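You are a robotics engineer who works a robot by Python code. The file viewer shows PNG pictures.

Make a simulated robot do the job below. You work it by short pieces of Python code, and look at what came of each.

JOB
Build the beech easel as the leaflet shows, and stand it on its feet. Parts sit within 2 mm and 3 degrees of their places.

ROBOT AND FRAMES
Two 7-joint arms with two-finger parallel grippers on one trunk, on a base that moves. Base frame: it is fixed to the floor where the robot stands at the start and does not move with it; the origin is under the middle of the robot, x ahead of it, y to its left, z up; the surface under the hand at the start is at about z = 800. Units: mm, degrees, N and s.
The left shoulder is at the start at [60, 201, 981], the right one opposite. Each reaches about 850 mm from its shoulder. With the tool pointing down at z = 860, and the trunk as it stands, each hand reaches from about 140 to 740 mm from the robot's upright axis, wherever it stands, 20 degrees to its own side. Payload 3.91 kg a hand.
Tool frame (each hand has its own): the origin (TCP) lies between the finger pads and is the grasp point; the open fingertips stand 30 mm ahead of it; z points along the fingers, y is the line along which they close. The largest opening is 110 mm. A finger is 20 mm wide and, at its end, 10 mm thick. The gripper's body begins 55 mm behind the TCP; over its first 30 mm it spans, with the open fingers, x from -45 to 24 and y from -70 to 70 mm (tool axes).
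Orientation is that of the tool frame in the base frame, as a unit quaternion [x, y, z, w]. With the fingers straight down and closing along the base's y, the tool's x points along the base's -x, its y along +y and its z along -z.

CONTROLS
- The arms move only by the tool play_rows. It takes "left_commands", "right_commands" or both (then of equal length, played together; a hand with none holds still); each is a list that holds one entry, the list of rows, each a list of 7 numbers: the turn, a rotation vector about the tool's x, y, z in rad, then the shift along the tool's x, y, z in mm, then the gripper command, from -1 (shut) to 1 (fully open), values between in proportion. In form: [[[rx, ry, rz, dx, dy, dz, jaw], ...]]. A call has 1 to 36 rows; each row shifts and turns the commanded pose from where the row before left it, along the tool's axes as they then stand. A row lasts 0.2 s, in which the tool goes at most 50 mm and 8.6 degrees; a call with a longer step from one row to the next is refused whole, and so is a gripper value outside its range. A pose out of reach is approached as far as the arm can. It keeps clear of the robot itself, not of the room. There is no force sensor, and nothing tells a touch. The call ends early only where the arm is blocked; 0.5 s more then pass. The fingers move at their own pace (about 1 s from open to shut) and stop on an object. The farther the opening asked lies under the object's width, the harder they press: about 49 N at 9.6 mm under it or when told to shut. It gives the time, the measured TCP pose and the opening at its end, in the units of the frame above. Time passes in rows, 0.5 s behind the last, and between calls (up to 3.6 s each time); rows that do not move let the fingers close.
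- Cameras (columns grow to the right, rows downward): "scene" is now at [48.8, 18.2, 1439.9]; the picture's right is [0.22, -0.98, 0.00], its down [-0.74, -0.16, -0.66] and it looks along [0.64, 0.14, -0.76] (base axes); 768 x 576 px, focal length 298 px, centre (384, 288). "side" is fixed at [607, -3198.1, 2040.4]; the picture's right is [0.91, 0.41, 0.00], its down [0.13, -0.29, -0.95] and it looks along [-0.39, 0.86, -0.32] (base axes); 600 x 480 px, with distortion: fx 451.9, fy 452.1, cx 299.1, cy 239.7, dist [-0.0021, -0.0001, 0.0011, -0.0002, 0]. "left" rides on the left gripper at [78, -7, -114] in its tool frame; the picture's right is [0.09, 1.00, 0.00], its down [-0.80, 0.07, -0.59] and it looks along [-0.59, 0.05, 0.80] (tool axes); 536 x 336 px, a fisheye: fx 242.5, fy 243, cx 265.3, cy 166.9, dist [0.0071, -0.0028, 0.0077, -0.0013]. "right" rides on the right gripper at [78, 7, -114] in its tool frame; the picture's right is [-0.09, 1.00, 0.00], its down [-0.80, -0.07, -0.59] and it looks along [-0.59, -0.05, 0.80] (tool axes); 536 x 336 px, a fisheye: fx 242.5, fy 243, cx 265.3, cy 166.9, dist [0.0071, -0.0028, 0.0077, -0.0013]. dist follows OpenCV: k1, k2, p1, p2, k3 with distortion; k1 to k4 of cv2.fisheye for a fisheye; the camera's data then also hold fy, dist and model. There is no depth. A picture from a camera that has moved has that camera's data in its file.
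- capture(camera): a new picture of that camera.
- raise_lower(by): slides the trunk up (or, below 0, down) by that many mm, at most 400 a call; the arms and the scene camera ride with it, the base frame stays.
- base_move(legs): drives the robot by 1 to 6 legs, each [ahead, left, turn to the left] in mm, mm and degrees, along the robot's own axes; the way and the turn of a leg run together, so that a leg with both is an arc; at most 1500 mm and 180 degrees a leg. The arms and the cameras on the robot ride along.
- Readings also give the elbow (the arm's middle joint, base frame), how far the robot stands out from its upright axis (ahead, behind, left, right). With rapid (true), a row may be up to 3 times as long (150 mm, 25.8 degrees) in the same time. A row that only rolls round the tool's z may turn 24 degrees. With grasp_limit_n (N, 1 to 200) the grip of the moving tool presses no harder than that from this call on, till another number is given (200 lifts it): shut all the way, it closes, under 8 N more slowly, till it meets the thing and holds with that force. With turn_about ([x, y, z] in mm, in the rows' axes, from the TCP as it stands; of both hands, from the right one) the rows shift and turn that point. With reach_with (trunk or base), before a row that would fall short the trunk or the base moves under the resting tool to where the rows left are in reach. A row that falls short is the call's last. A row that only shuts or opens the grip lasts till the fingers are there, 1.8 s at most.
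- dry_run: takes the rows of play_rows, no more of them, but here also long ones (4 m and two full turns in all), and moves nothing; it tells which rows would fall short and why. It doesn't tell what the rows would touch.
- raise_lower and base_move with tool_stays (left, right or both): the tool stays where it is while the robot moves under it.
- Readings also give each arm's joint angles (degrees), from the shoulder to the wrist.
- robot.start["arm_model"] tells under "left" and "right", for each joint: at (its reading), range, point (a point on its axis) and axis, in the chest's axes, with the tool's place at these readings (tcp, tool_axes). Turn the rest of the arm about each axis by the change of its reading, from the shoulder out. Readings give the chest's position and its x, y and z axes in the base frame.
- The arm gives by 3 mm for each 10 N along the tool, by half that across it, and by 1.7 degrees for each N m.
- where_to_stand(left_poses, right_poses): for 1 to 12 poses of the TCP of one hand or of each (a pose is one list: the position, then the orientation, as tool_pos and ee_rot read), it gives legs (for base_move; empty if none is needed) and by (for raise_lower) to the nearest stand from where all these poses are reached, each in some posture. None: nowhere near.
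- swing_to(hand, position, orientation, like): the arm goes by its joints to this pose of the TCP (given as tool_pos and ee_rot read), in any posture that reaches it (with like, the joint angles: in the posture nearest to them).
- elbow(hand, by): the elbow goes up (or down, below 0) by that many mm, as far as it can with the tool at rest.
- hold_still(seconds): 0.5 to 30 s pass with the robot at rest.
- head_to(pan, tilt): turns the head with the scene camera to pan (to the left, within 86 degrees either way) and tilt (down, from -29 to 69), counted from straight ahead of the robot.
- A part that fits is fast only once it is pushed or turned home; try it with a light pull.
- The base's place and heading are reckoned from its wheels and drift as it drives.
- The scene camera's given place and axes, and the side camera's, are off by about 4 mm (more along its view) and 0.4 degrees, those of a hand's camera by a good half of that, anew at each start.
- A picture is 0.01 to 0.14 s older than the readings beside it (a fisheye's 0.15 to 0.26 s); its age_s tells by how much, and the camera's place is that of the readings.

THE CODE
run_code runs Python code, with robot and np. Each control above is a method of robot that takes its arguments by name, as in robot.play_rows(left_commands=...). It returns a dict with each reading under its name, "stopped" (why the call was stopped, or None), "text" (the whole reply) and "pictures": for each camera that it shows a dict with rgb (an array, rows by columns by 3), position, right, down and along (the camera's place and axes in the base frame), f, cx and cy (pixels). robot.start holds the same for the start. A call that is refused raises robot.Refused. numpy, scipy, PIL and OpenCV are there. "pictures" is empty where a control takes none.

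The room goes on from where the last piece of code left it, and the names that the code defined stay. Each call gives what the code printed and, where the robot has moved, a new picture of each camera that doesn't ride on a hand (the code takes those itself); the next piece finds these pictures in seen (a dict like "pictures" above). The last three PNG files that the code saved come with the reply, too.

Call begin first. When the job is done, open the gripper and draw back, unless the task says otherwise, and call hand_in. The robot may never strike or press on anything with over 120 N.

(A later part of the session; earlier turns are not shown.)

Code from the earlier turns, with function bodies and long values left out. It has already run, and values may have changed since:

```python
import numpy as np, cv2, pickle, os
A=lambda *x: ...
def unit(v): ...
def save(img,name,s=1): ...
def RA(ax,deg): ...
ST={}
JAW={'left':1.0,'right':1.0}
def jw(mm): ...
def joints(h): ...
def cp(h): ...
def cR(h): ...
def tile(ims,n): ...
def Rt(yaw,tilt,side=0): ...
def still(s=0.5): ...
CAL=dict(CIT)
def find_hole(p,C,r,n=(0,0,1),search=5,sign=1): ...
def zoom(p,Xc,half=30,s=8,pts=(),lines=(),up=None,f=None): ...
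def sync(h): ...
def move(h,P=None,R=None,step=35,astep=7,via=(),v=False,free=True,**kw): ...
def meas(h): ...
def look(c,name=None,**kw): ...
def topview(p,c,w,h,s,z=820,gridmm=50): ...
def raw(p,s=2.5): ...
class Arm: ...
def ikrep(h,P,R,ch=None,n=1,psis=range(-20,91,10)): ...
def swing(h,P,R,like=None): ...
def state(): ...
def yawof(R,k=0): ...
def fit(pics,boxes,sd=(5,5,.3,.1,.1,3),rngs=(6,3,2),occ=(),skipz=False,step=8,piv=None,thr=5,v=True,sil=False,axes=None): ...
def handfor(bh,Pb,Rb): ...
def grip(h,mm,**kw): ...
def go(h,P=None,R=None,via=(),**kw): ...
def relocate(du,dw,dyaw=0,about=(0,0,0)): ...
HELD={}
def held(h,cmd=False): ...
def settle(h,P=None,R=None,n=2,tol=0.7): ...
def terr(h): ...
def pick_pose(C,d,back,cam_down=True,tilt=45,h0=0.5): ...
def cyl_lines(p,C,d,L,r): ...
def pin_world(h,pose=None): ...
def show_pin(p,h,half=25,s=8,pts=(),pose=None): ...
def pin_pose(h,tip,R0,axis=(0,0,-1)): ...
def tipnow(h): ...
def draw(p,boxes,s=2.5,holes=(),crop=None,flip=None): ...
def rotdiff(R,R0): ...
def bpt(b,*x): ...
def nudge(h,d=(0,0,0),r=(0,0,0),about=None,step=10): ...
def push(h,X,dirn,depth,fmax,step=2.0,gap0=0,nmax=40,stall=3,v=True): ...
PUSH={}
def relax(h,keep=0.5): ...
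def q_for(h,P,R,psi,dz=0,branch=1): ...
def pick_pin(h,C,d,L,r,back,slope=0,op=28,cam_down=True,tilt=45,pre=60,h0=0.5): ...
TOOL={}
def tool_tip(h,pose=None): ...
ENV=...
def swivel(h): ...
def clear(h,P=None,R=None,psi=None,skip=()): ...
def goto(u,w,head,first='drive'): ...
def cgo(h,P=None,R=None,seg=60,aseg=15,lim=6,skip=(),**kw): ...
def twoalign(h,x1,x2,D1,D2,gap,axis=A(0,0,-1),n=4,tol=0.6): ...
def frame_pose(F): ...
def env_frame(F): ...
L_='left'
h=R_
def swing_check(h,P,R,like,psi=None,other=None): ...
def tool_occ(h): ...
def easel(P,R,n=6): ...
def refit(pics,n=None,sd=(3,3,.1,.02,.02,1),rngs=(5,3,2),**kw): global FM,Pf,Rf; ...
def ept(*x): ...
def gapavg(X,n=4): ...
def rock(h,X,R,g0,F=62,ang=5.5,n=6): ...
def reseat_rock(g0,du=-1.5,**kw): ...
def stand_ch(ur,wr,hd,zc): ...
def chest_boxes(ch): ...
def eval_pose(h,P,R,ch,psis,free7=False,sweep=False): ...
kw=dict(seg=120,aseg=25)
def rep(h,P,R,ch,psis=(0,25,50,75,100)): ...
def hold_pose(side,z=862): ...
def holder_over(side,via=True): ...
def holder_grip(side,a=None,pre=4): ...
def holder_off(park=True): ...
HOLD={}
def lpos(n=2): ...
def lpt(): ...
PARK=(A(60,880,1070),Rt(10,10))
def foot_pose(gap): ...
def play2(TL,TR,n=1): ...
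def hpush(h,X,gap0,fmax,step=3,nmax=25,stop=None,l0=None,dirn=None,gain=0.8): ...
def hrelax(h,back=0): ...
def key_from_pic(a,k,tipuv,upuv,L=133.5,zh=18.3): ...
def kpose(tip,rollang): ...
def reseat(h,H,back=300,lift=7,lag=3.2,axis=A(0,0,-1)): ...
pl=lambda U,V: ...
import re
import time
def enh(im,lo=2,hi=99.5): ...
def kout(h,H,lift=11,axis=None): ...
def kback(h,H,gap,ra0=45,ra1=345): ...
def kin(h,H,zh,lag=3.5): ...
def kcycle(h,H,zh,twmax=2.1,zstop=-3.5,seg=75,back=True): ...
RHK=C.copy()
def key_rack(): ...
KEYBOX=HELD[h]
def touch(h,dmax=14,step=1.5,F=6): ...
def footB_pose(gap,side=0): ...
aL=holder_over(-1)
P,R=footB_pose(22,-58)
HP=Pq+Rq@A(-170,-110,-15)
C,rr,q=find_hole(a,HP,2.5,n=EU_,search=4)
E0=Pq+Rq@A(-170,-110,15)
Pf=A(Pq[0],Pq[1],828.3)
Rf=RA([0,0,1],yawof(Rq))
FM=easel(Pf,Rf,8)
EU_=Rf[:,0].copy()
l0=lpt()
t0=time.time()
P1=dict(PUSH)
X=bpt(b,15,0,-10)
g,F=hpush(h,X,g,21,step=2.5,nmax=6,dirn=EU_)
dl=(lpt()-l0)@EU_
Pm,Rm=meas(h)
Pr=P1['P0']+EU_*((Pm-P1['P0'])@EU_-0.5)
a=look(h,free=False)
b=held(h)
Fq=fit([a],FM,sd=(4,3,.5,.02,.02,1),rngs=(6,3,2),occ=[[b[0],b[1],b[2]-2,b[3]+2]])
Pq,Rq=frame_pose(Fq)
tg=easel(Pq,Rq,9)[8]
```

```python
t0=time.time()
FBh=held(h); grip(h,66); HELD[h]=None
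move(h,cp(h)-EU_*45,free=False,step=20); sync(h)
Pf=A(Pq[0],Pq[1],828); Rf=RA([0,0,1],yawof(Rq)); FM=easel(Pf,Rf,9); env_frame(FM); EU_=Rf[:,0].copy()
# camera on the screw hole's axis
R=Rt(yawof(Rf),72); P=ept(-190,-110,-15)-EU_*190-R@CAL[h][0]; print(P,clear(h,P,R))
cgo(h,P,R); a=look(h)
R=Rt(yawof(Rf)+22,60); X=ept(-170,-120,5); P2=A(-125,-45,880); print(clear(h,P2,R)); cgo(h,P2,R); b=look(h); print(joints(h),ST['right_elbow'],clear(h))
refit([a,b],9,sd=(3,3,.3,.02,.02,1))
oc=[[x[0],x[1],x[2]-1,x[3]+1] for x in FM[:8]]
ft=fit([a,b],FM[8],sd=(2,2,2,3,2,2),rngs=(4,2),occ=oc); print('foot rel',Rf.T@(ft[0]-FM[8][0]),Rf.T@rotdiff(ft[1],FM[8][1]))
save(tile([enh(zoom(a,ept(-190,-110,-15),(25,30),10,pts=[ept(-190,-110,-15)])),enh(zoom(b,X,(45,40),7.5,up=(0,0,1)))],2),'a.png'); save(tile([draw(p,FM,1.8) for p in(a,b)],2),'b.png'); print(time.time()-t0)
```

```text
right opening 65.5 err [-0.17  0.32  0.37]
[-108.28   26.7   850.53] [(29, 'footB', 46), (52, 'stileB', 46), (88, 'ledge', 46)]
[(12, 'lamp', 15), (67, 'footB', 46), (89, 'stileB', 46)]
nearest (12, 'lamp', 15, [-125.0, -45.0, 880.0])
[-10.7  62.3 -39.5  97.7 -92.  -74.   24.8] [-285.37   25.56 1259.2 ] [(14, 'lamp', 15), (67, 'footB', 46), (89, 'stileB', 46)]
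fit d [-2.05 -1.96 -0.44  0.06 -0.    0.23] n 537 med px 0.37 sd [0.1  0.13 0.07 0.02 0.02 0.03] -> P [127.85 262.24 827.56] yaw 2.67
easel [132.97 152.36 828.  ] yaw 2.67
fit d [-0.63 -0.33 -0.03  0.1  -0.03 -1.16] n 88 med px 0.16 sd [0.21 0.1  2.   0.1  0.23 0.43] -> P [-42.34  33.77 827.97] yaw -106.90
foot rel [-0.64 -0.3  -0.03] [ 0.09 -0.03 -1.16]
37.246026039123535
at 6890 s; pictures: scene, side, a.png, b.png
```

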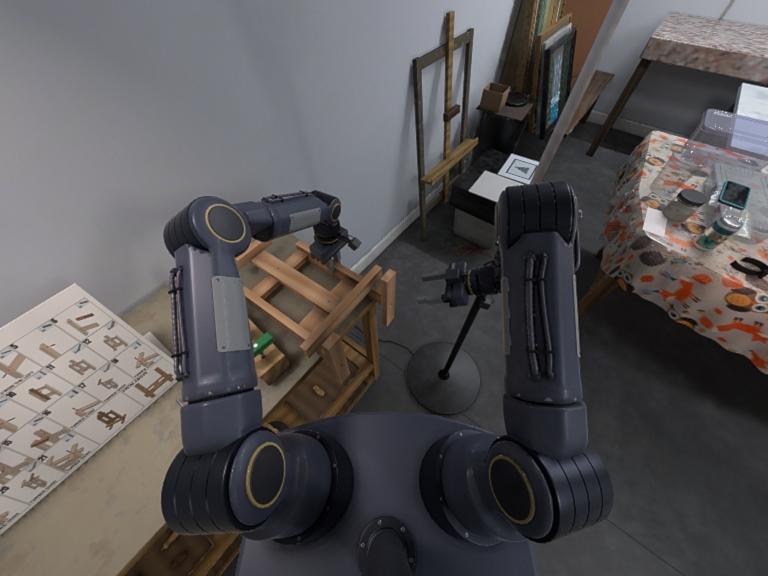

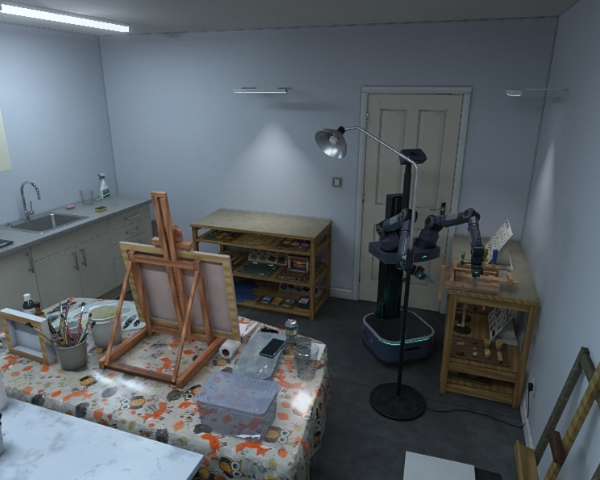

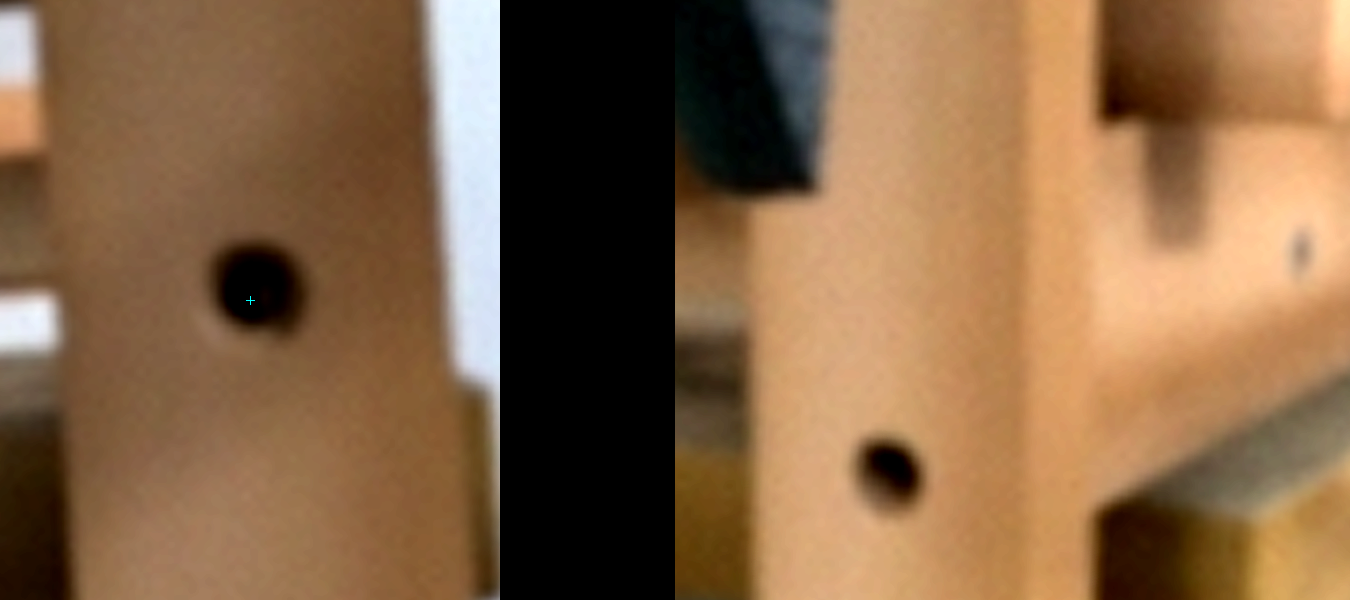

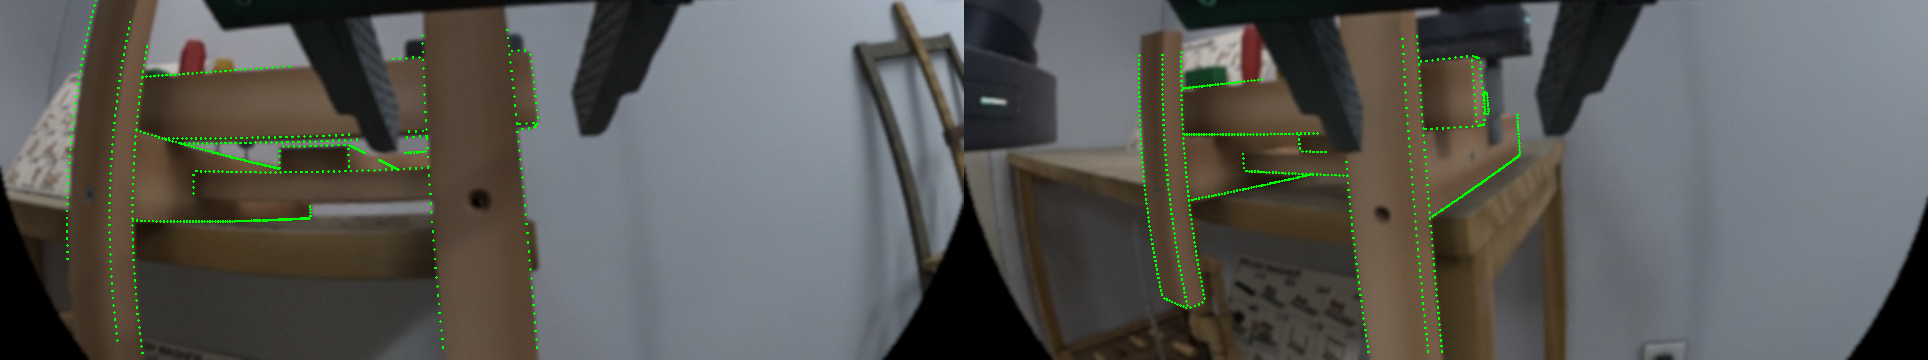

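```python
t0=time.time()
HOLD.update(R=Rt(yawof(Rf),0))
cgo(h,A(-135,30,900),Rt(2,60),seg=60); JAW[h]=jw(40); cgo(h,A(-130,70,1010),Rt(0,45),seg=70)
holder_off(); cgo(L_,A(150,400,1075),Rt(0,0),**kw); cgo(L_,PARK[0]+A(0,-230,0),PARK[1],**kw)
cgo(h,A(-70,140,1080),Rt(0,25),**kw); state()
X0=ST['robot x, y, heading'].copy(); goto(X0[0],X0[1]+228,X0[2])
a=look(h); Fq=fit([a],FM,sd=(12,12,.1,.02,.02,1.5),rngs=(12,7,4,2)); Pq,Rq=frame_pose(Fq); print('easel appears',Pq-Pf,yawof(Rq)-yawof(Rf))
save(draw(a,Fq,2.5),'a.png'); print(ikrep(h,A(60,520,1020),Rt(0,40),n=2)); print(time.time()-t0)
```

```text
left opening 44.3 err [ 1.06 -0.17  0.51]
left [  59.07  651.28 1069.7 ] z [ 0.17  0.03 -0.99] x [-0.97 -0.17 -0.17] op 44.3 q [ 45.  -34.3 -25.1 128.5 -23.4  55.3   0. ] el [-256.33  594.09 1401.3 ]
right [ -67.24  138.95 1079.7 ] z [ 0.42 -0.   -0.91] x [-0.91 -0.01 -0.42] op 40.5 q [ -85.6   39.5  -66.   109.5 -138.3  -44.8  126.7] el [-368.88  317.76 1410.4 ]
robot [-344.44  430.56  -51.91] chest z 1093.5999999999995 t 6908.3
base [-339.99  663.56  -51.71] None [443.0, 287.0, 493.0, 287.0]
fit d [ 0.37  4.65 -0.05  0.03  0.02  0.21] n 560 med px 0.21 sd [0.1  0.1  0.09 0.02 0.02 0.02] -> P [128.23 266.89 827.95] yaw 2.88
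easel appears [ 0.77  4.67 -0.12] 0.207304678452632
r m49 psi-10 [-77  50 -28 103  41  10 -33] el[-303  548 1385] | r m49 psi0 [-68  47 -15 103 -19   8  22] el[-301  504 1388]
41.77809739112854
at 6911 s; pictures: scene, side, a.png
```

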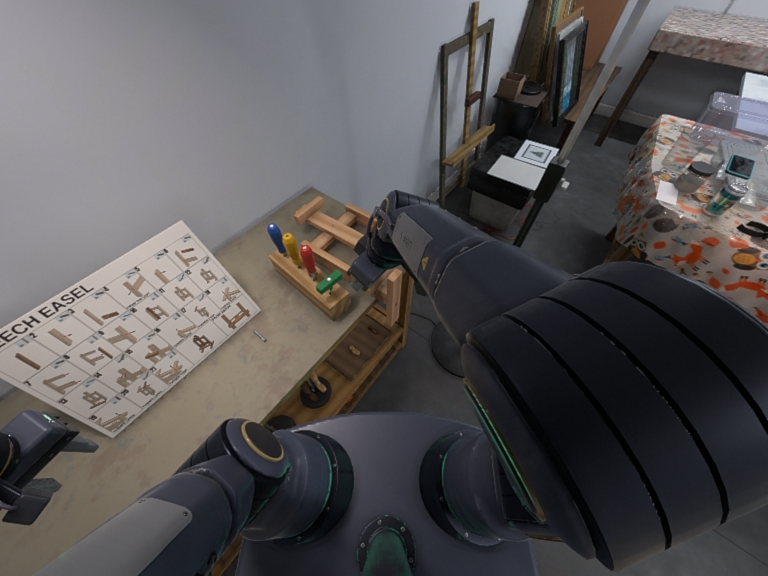

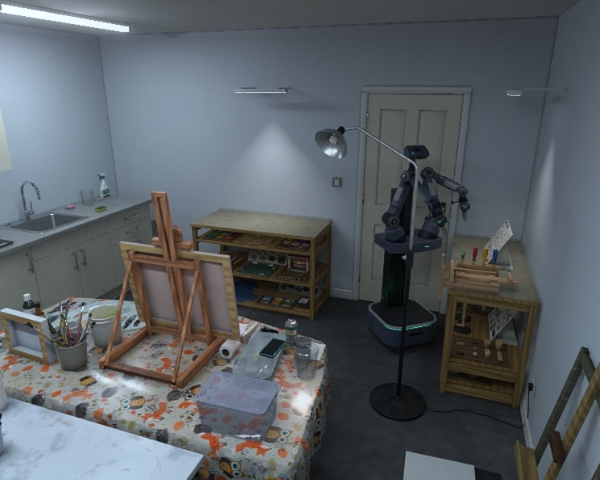

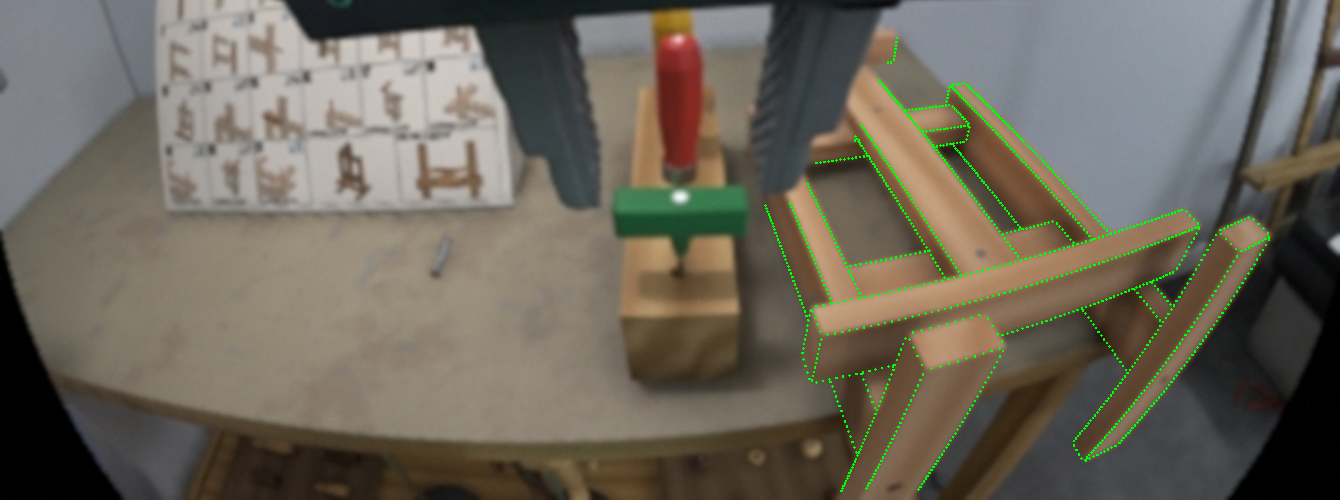

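```python
t0=time.time()
relocate(0.8,4.7,0.2,about=Pf*A(1,1,0))
Ph,Rh=A(0,410,1090),Rt(0,15)
q1=swing_check(h,Ph,Rh,A(-27,42,28,80,-31,70,12),psi=40)
```

```text
q [ -86.   40.  -66.  110. -138.  -45.  127.] -> [-21.  42.  38.  89. -42.  63.  20.] m52 arm (67, 'tools', 46, np.float64(0.67)) other 167 load (999,) load-other 999 self 999 tcp [ -69.  354. 1074.] [  88.  410. 1093.]
at 6911 s; pictures: none, as the robot has not moved
```

```python
t0=time.time()
swing(h,Ph,Rh,q1)
cgo(h,A(80,530,1010),Rt(0,40),**kw)
CS=A(174,556,804.2); P,R=pick_pose(CS,A(1,0,0),15)
cgo(h,P+A(0,0,55),R,seg=80); settle(h,n=1); a=look(h); print(joints(h),ST['right_elbow'],clear(h))
save(enh(topview(a,CS,50,80,10,z=804.2,gridmm=10)),'a.png'); print(time.time()-t0)
```

```text
right swung [   0.93  410.92 1089.  ] err [ 0.93  0.92 -1.  ] joints [-22.   41.5  36.   89.5 -40.7  62.4  19. ] None
[ -50.3   74.3    9.2   86.8 -122.7   21.5  113.3] [-175.98  450.75 1268.3 ] [(82, 'leaflet', 46), (85, 'key', 20), (104, 'rack', 20)]
22.346234798431396
at 6923 s; pictures: scene, side, a.png
```

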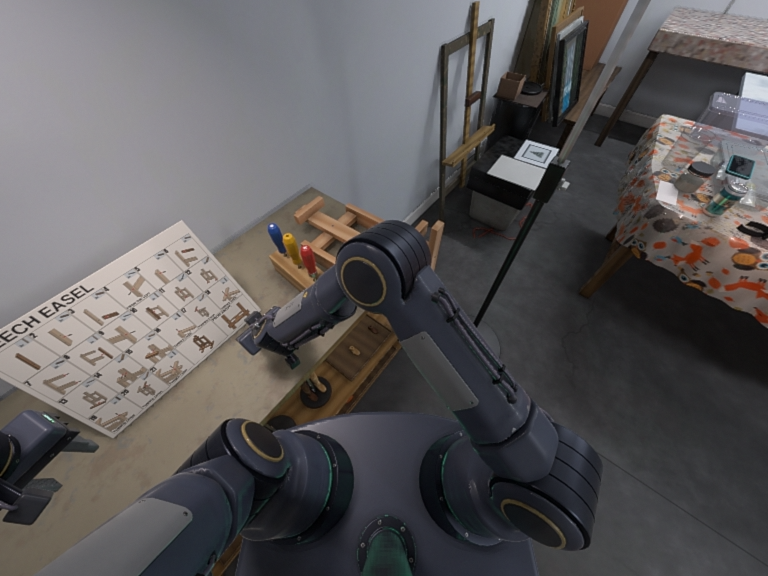

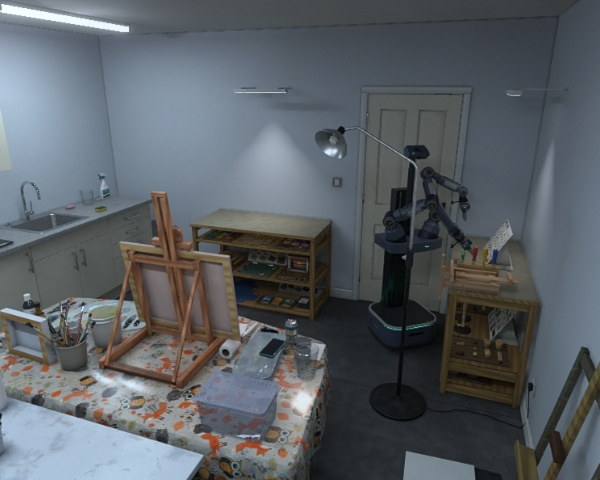

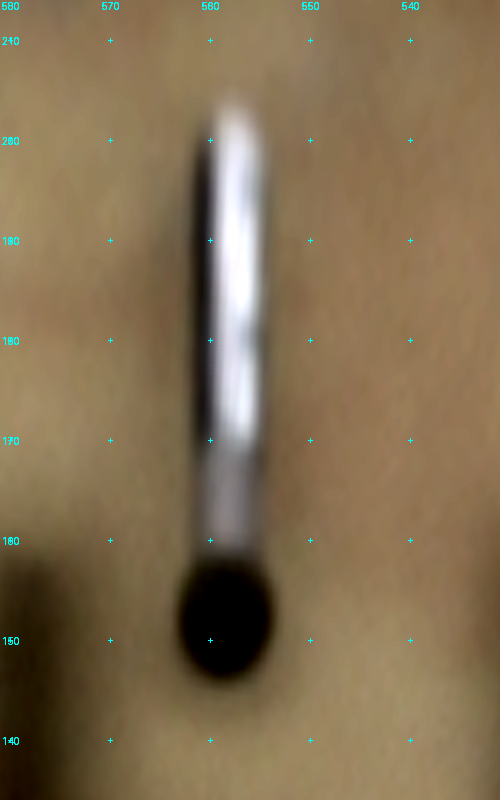

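```python
t0=time.time()
a2=pick_pin(h,A(176.2,558.1,804.2),unit([1,-0.01,0]),50,3.5,15,slope=1.8,pre=40)
im=show_pin(a2,h,30,8)
if ST['right_opening']<3: raise RuntimeError('no screw')
cgo(h,A(110,550,960),Rt(0,45),seg=120); cgo(h,A(30,470,1060),Rt(0,35),**kw); cgo(h,A(-70,370,1080),Rt(0,25),**kw)
X0=ST['robot x, y, heading'].copy(); goto(-345,432,X0[2])
a=look(h); Fq=fit([a],FM,sd=(12,12,.1,.02,.02,1.5),rngs=(12,7,4,2)); Pq,Rq=frame_pose(Fq); print('easel appears',Pq-Pf,yawof(Rq)-yawof(Rf))
d=Pq-Pf; relocate(d[0],d[1],yawof(Rq)-yawof(Rf),about=Pf*A(1,1,0))
save(tile([im,draw(a,Fq,2)],1),'a.png'); state()
HS=ept(-190,-110,-15); P,R=pin_pose(h,HS-EU_*40+A(0,-20,40),Rt(yawof(Rf),45),EU_); print(P)
q1=swing_check(h,P,R,A(-10,52,-10,119,-48,-28,0),psi=20); print(time.time()-t0)
```

```text
right opening 28.3 err [-0.18 -0.23  1.72]
down [-0.19 -0.84 -0.25]
right opening 10.7 err [-0.12  1.29  0.52]
right opening 5.4 err [-0.27  1.81  0.52]
[array([-3.52,  0.  , 37.65]), array([-0.68,  0.  ,  0.73]), 50, 3.5]
opening 5.4
base [-349.95  418.2   -51.91] None [442.0, 287.0, 492.0, 356.0]
fit d [-0.58 -6.54 -1.34 -0.01  0.01 -0.05] n 442 med px 0.20 sd [0.11 0.07 0.13 0.02 0.02 0.03] -> P [127.28 255.7  826.66] yaw 2.62
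easel appears [-0.68 -6.55 -1.33] -0.05205847610363046
left [  53.16  646.32 1069.8 ] z [ 0.17  0.03 -0.98] x [-0.97 -0.17 -0.18] op 44.3 q [ 45.  -34.3 -25.1 128.4 -23.3  55.4   0. ] el [-261.07  587.82 1401.5 ]
right [ -74.55  135.63 1080.3 ] z [ 0.42  0.   -0.91] x [-0.91  0.   -0.42] op 5.4 q [ -9.2  25.7  35.4 110.1 -37.4  42.3  12.6] el [-450.41   90.73 1390.1 ]
robot [-349.61  424.42  -51.86] chest z 1092.2999999999995 t 6941.4
[-146.47    9.59  876.21]
q [ -9.  26.  35. 110. -37.  42.  13.] -> [  7.  45.  -1. 122. -65. -25.   1.] m30 arm (6, 'footB', 46, np.float64(0.5)) other 238 load (999,) load-other 999 self 999 tcp [-146.    9.  876.] [ -69.  136. 1080.]
51.69642996788025
at 6941 s; pictures: scene, side, a.png
```

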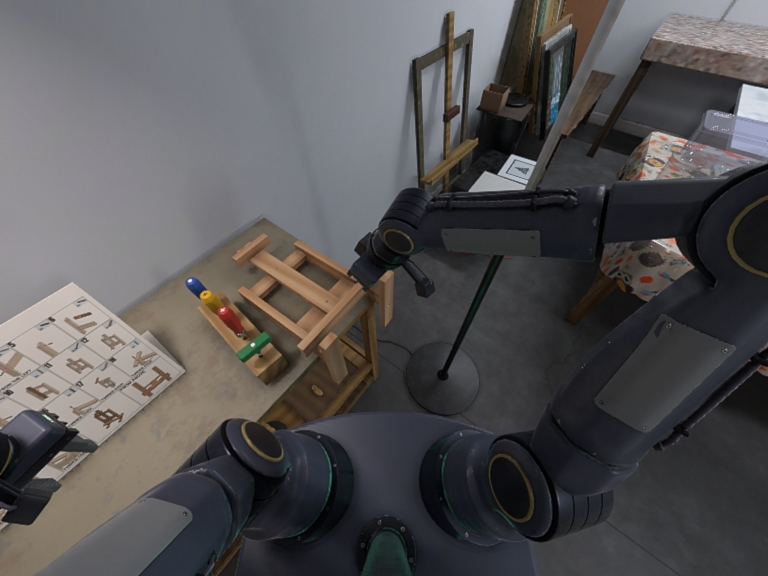

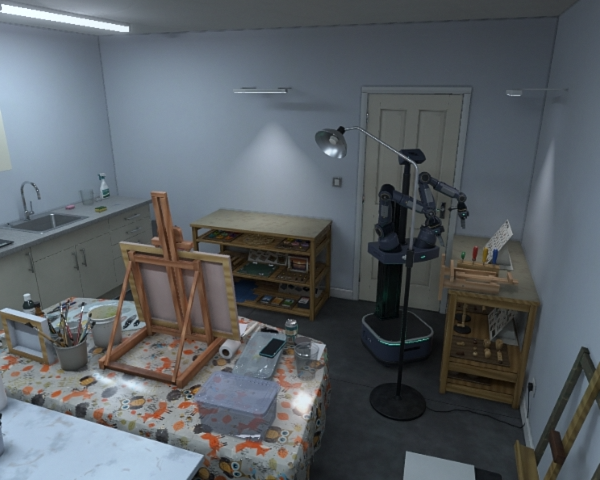

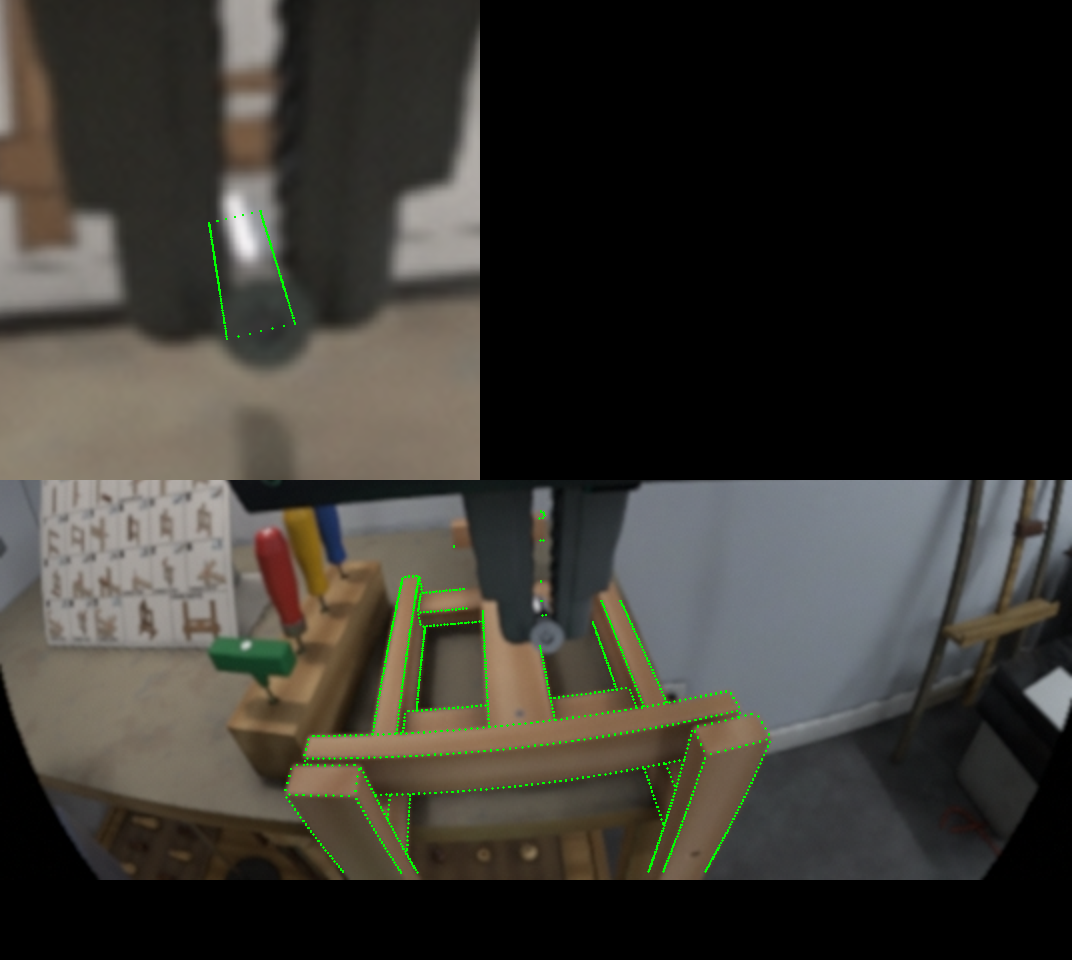

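```python
t0=time.time()
cgo(h,A(-165,80,1000),Rt(0,35),seg=100,aseg=20); print(joints(h),ST['right_elbow'])
P,R=pin_pose(h,HS-EU_*50+A(0,-20,40),Rt(yawof(Rf),45),EU_)
import io,contextlib
buf=io.StringIO()
with contextlib.redirect_stdout(buf): q1=swing_check(h,P,R,A(-10,52,-10,119,-48,-28,0),psi=15)
print(buf.getvalue()); cl=int(re.search(r"arm \((-?\d+)",buf.getvalue()).group(1))
if cl<45: raise RuntimeError('too near')
swing(h,P,R,q1)
P,R=pin_pose(h,HS-EU_*14+A(0,-27,0),Rt(yawof(Rf),45),EU_); cgo(h,P,R,step=20); settle(h,n=1); a=look(h); print(joints(h),ST['right_elbow'],clear(h))
Fq=fit([a],FM,sd=(3,3,1,.02,.02,1),rngs=(5,3,2)); Pq,Rq=frame_pose(Fq); H2=Pq+Rq@A(-190.5,-110,-15); print(H2,HS)
C,rr,q=find_hole(a,H2,5,n=EU_,search=4); print('hole',C,C-H2,rr,q)
save(enh(zoom(a,HS+A(0,-12,0),(40,30),10,pts=[C,H2,tipnow(h)],lines=cyl_lines(a,*pin_world(h)))),'a.png'); print(time.time()-t0)
```

```text
[ 13.5  19.8  31.6 131.6 -40.9  11.4  -2.4] [-508.87   83.75 1383.8 ]
q [ 14.  20.  32. 132. -41.  11.  -2.] -> [  3.  45.  -8. 123. -67. -30.   4.] m29 arm (68, 'footB', 46, np.float64(0.54)) other 270 load (999,) load-other 999 self 999 tcp [-165.    9.  876.] [-145.   81. 1000.]

right swung [-155.3     8.57  876.1 ] err [ 1.16 -0.59 -0.11] joints [  2.7  44.7  -7.8 123.1 -67.5 -29.8   4.6] None
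[  0.6  54.3  -7.4 115.9 -60.6 -30.8   0.3] [-359.69   -5.51 1275.5 ] [(44, 'footB', 46), (64, 'stileB', 46), (104, 'lamp', 21)]
fit d [-0.95  0.65 -0.26 -0.    0.06  0.16] n 159 med px 0.31 sd [0.15 0.4  0.14 0.02 0.03 0.11] -> P [126.9  262.89 827.74] yaw 2.83
[-52.52  33.75 812.94] [-51.7   33.64 813.  ]
hole [-52.49  33.05 813.58] [ 0.03 -0.7   0.64] 4.632912131131095 0.56125563
29.04197931289673
at 6949 s; pictures: scene, side, a.png
```

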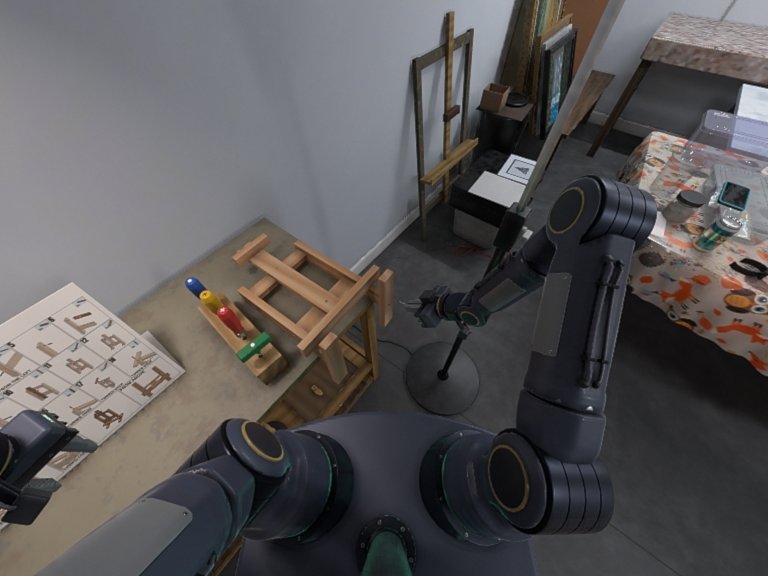

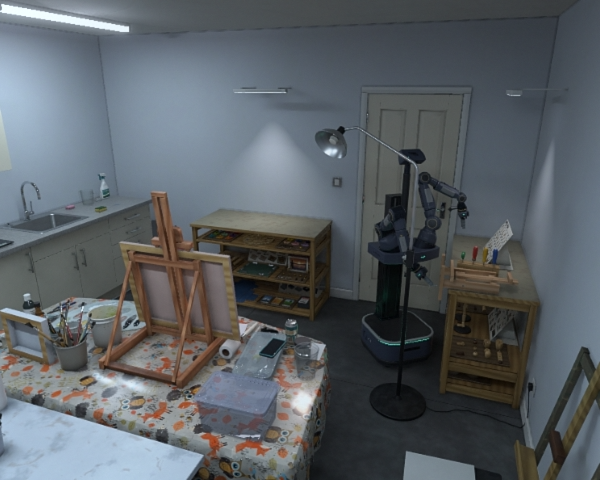

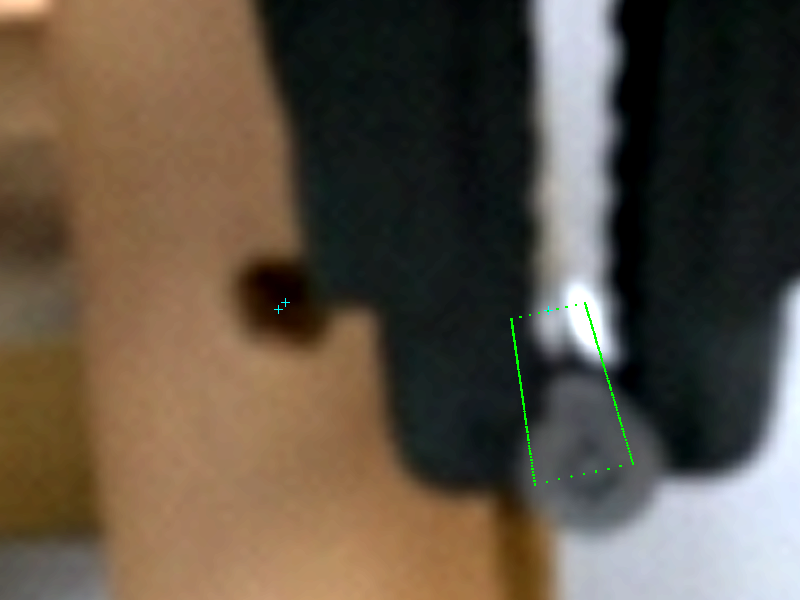

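```python
t0=time.time()
HS=A(-52.5,33.3,813.3); HT=HS+A(0,0.7,-0.7); R0=Rt(yawof(Rf),45)
P,R=pin_pose(h,HT-EU_*10,R0,EU_); go(h,P,R,step=15); settle(h,n=1); go(h,P+EU_*7,R,step=4); still()
t=tipnow(h)-HT; lat=t-EU_*(t@EU_); print(t); nudge(h,-lat*.6)
t=tipnow(h); g=(HT-t)@EU_
got,F=push(h,t,EU_,g+22.5,7,step=2.5,gap0=g,nmax=14); relax(h,0)
a=look(h,free=False); Fq=fit([a],FM,sd=(3,3,1,.02,.02,1),rngs=(5,3,2)); Pq,Rq=frame_pose(Fq); print(Pq+Rq@A(-190.5,-110,-15),tipnow(h))
save(enh(zoom(a,HS,(30,30),10,pts=[HS],lines=cyl_lines(a,*pin_world(h)))),'a.png'); print(time.time()-t0)
```

```text
[-3.44  0.46  1.56]
push -0.5:0N -1.9:0N -3.9:0N -6.1:1N -9.4:0N -11.8:0N -14.3:0N -17.2:0N -19.7:0N -21.0:1N -22.5:6N -23.6:12N | lat [ 0.02 -0.56 -2.14] rot [ 0.02  0.24 -0.01]
fit d [-1.03  0.41 -0.56 -0.    0.02  0.25] n 141 med px 0.29 sd [0.13 0.27 0.13 0.02 0.02 0.09] -> P [126.82 262.65 827.44] yaw 2.92
[-52.23  33.23 812.49] [-29.9   34.72 812.41]
122.69992113113403
at 6968 s; pictures: scene, side, a.png
```

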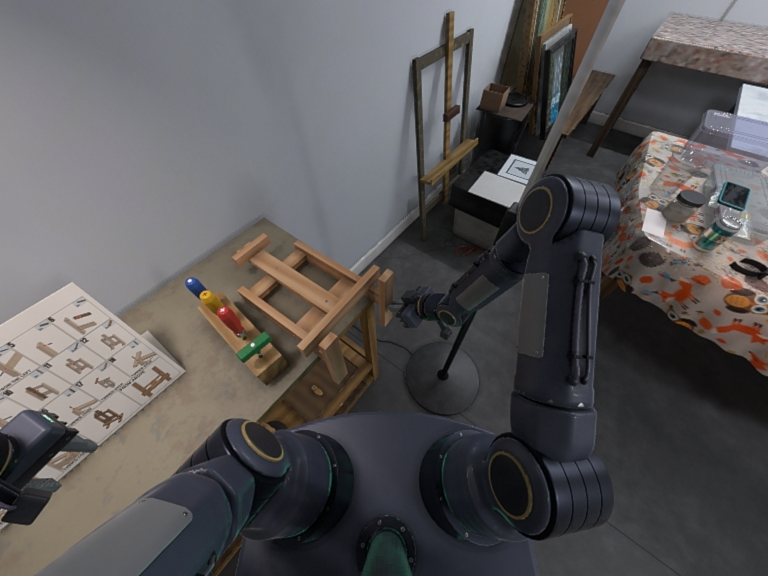

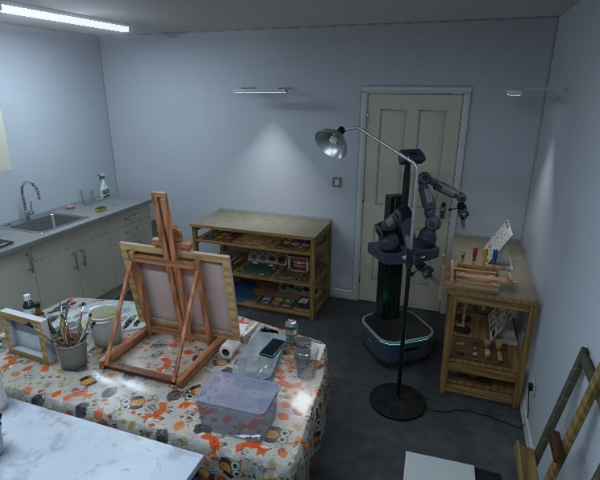

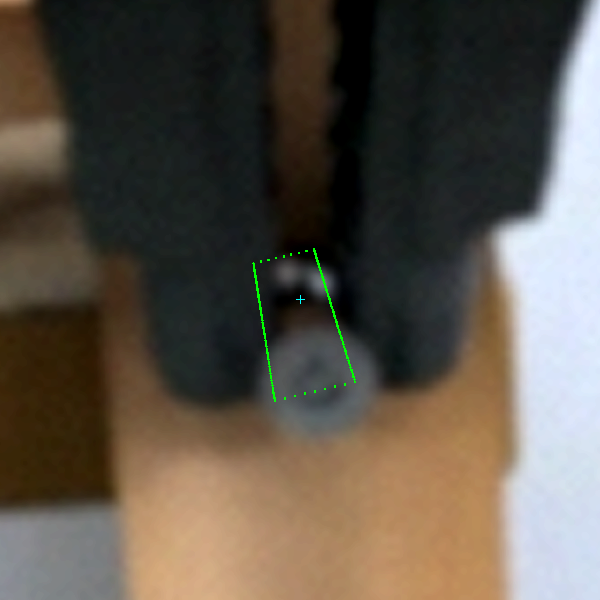

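```python
t0=time.time()
grip(h,12); grip(h,32); move(h,cp(h)-EU_*22+A(0,0,25),free=False,step=12); sync(h); cgo(h,cp(h)+A(-25,0,0)); a=look(h)
im=enh(zoom(a,HS-EU_*15,(30,30),8,pts=[HS,HS-EU_*28]))
JAW[h]=jw(102); cgo(h,A(-165,80,1000),Rt(0,35),seg=100,aseg=20); print(joints(h),ST['right_elbow'])
def safe_swing(h,P,R,like,psi=None,lim=45,olim=60):
    buf=io.StringIO()
    with contextlib.redirect_stdout(buf): q1=swing_check(h,P,R,like,psi=psi)
    t=buf.getvalue(); print(t,end=''); cl=int(re.search(r"arm \((-?\d+)",t).group(1)); ld=int(re.search(r"load \((-?\d+)",t).group(1)); ot=int(re.search(r"other (-?\d+)",t).group(1))
    if min(cl,ld)<lim or ot<olim: raise RuntimeError('swing too near')
    return swing(h,P,R,q1)
cgo(h,A(-110,150,1085),Rt(0,25),seg=100,aseg=20)
safe_swing(h,A(30,340,1085),Rt(-4.4,0),A(-50,60,10,65,-23,75,25),psi=25)
cgo(h,A(74,358,1000),Rt(-4.4,0),seg=60); settle(h,n=1); a=look(h); print(joints(h),ST['right_elbow'],clear(h))
save(tile([im,topview(a,(80,360),110,60,8,z=930,gridmm=10)],2),'a.png'); print(time.time()-t0)
```

```text
right opening 12.4 err [0.32 1.25 2.03]
right opening 32.5 err [-0.01  0.88  2.83]
[ 24.2  22.7  43.7 131.6 -55.3  15.   10.5] [-520.33   62.5  1371.  ]
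q [  4.  23.  52. 117. -42.  45.  18.] -> [-54.  57.  19.  66. -24.  80.  28.] m35 arm (113, 'tools', 46, np.float64(1.0)) other 126 load (999,) load-other 999 self 999 tcp [-111.  151. 1085.] [  30.  340. 1097.]
right swung [  30.09  339.45 1084.3 ] err [ 0.09 -0.55 -0.7 ] joints [-53.6  56.4  19.3  66.1 -23.9  80.   28.6] None
[-55.   69.   16.9  59.7 -25.9  72.9  28.7] [-199.17  236.74 1296.5 ] [(35, 'key', 46), (57, 'tools', 46), (84, 'ledge', 42)]
44.74673771858215
at 6986 s; pictures: scene, side, a.png
```

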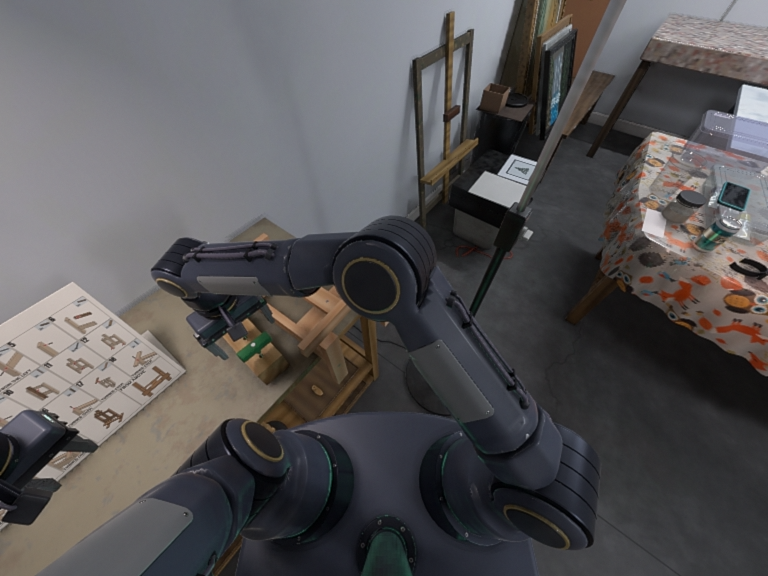

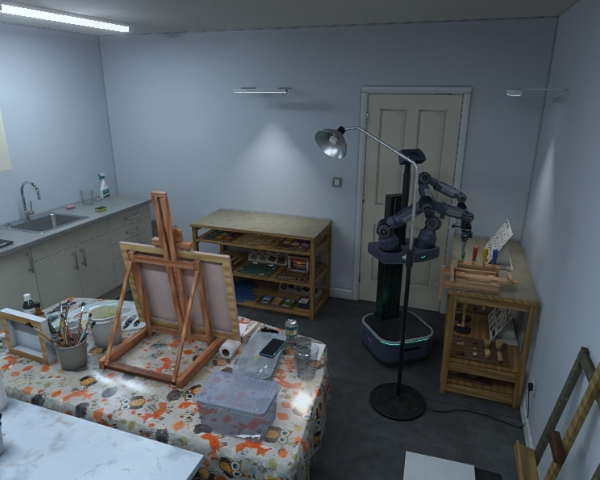

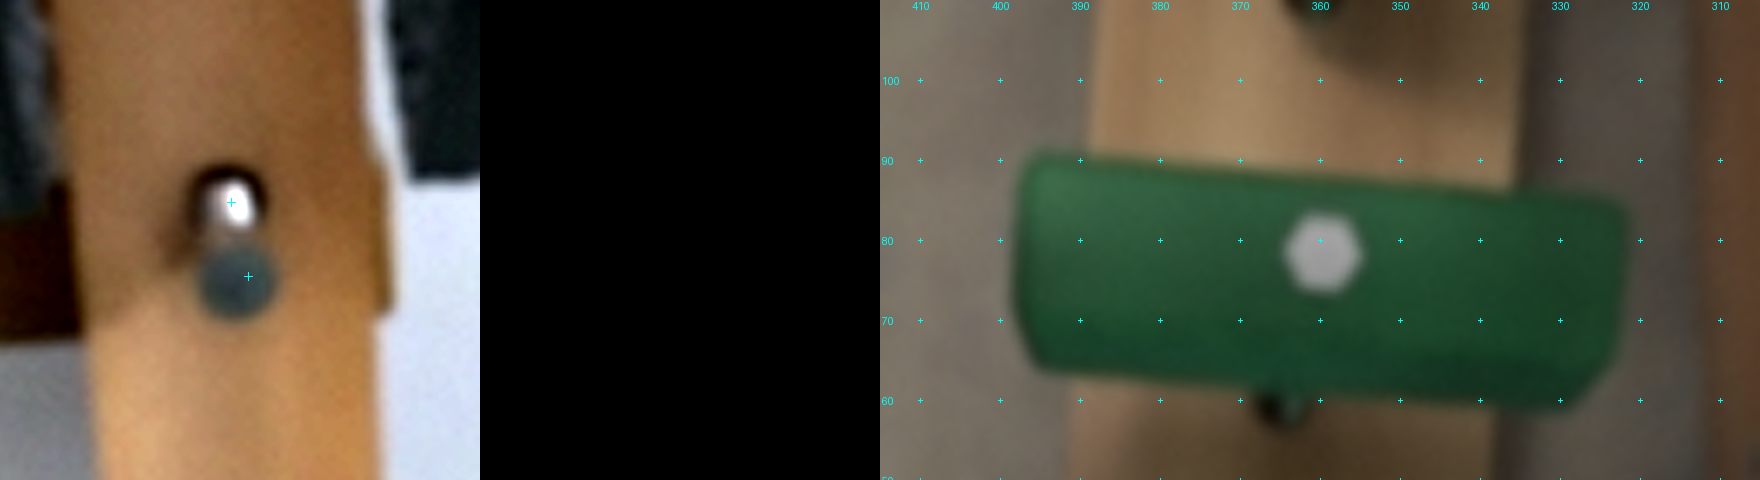

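```python
t0=time.time()
Rk=Rt(-4.6,1.0); Pk=A(78.2,359.7,939.3)
go(h,Pk+A(0,0,28),Rk,step=15); settle(h,n=1); go(h,Pk,Rk,step=8); still(); print(terr(h))
grip(h,82); grip(h,0); KG3=meas(h)
ENV.pop('key',None)
move(h,cp(h)-cR(h)[:,2]*68,free=False,step=10); move(h,cp(h)+A(0,0,14),free=False); HELD[h]=KEYBOX
TOOL[h]=[A(0,0,133.5),A(0,0,1)]
go(h,cp(h)+A(-6,16,4)); still(); a=look(h); print(ST['right_opening'],terr(h))
C,rr,q=find_hole(a,RHK,4.5,search=5); print(C,rr,q)
T=tool_tip(h,(a['P'],a['R'])); d=a['R'][:,2]
save(enh(zoom(a,T-d*25,(22,30),12,pts=[T,T-d*60,C])),'a.png'); save(raw(a,2.5),'b.png'); print(time.time()-t0)
```

```text
(array([-1.39, -0.14,  0.78]), array([ 0.11, -0.13,  0.08]))
right opening 81.4 err [-0.93 -0.31  0.1 ]
right opening 75.3 err [-0.71 -0.13  0.8 ]
75.3 (array([0.09, 0.09, 0.6 ]), array([ 0.1 , -0.1 ,  0.06]))
[ 80.9  362.43 869.5 ] 4.47637967515551 0.8417795
31.46562361717224
at 6996 s; pictures: scene, side, a.png, b.png
```

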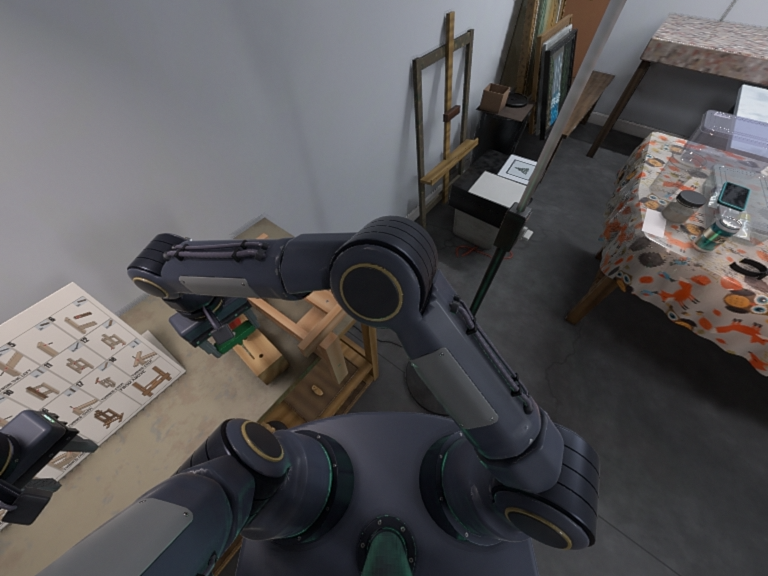

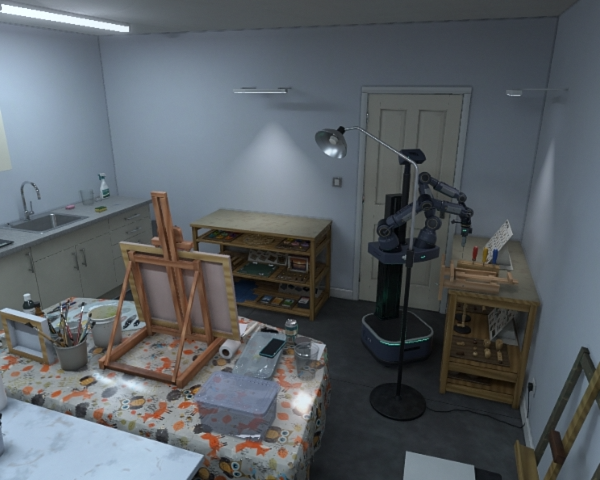

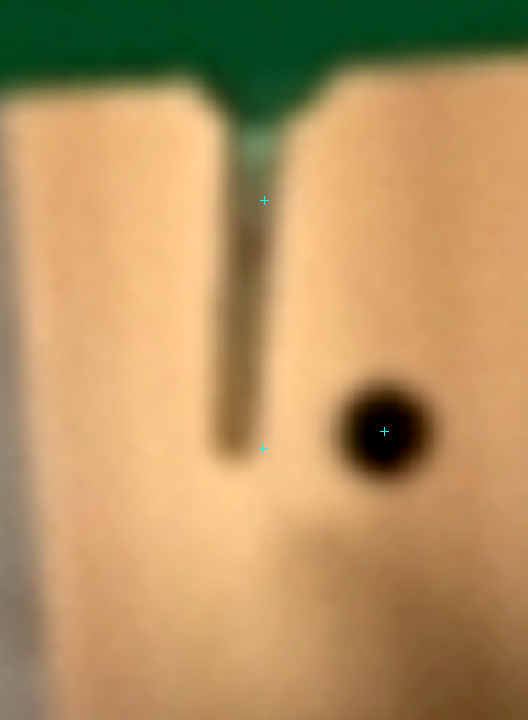

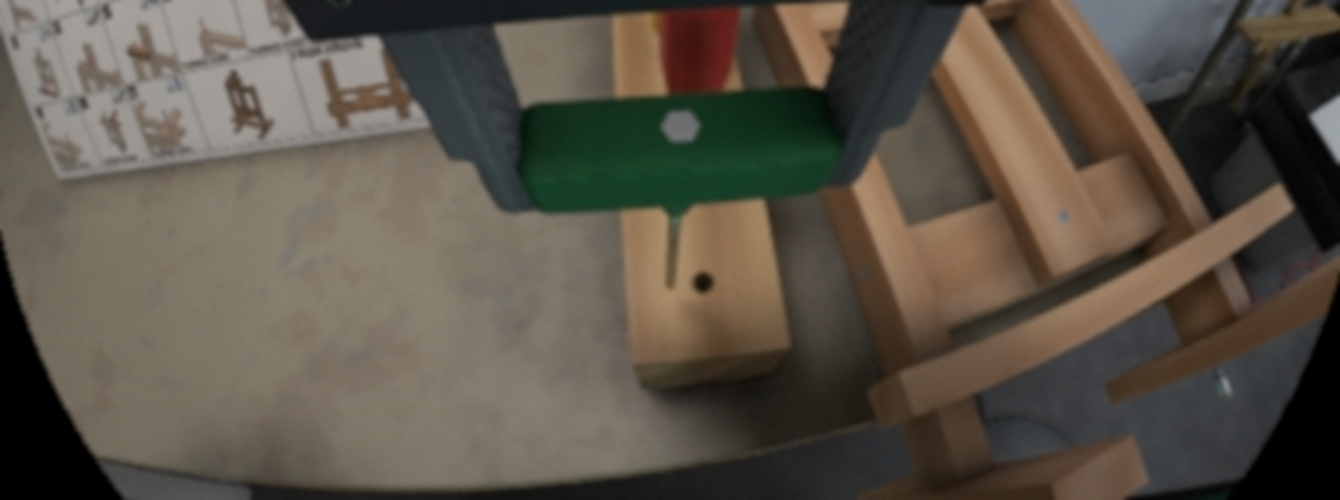

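```python
t0=time.time()
RHK=C.copy()
TOOL[h]=key_from_pic(a,-1,(233,443),(253,200)); print(TOOL[h])
cgo(h,A(40,370,1110),Rt(-4.4,0),seg=100); cgo(h,A(-50,260,1130),Rt(-4.4,10),seg=150)
for ra in (45,195,345):
  for gap in (28,0):
    P,R=kpose(HS-EU_*gap,ra); print(ra,gap,[ (psi,q_for(h,P,R,psi)) for psi in (30,50)])
P,R=kpose(HS-EU_*70+A(0,10,210),180); print(P)
q1=swing_check(h,P,R,A(70,45,35,130,80,50,0),psi=45); print(time.time()-t0)
```

```text
tip [ -0.82   2.74 133.5 ] upper [-0.4   0.81 74.2 ]
[array([ -0.82,   2.74, 133.5 ]), array([-0.01,  0.03,  1.  ])]
45 28 [(30, (array([  47,   75,    6,  112,   86,   67, -154]), array([-534,  -78, 1091]))), (50, (array([  63,   79,   21,  112,   73,   50, -151]), array([-613,  -50, 1052])))]
45 0 [(30, (array([  40,   77,    4,  111,   92,   69, -155]), array([-495,  -83, 1093]))), (50, (array([  56,   80,   20,  111,   81,   52, -154]), array([-577,  -65, 1053])))]
195 28 [(30, (array([ 47,  76,   6, 110,  82,  68,  -2]), array([-533,  -78, 1086]))), (50, (array([ 63,  80,  21, 110,  69,  52,   3]), array([-612,  -50, 1047])))]
195 0 [(30, (array([ 41,  78,   4, 109,  88,  70,  -3]), array([-496,  -83, 1087]))), (50, (array([ 56,  81,  20, 109,  76,  53,   0]), array([-577,  -64, 1048])))]
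345 28 [(30, (array([ 47,  76,   5, 111,  86,  68, 145]), array([-533,  -78, 1086]))), (50, (array([ 63,  80,  21, 111,  74,  51, 148]), array([-612,  -50, 1047])))]
345 0 [(30, (array([ 40,  78,   4, 111,  92,  70, 144]), array([-494,  -83, 1088]))), (50, (array([ 56,  81,  19, 111,  81,  53, 145]), array([-576,  -65, 1049])))]
[-255.82   34.14 1023.17]
q [-46.  32.  18.  92. -23.  67.  24.] -> [ 77.  43.  45. 136.  73.  48.   6.] m16 arm (98, 'footA', 42, np.float64(0.21)) other 148 load (11, 'footA', np.float64(0.12)) load-other 180 self 165 tcp [-256.   34. 1023.] [ -53.  261. 1129.]
6.764811992645264
at 6999 s; pictures: scene, side
```

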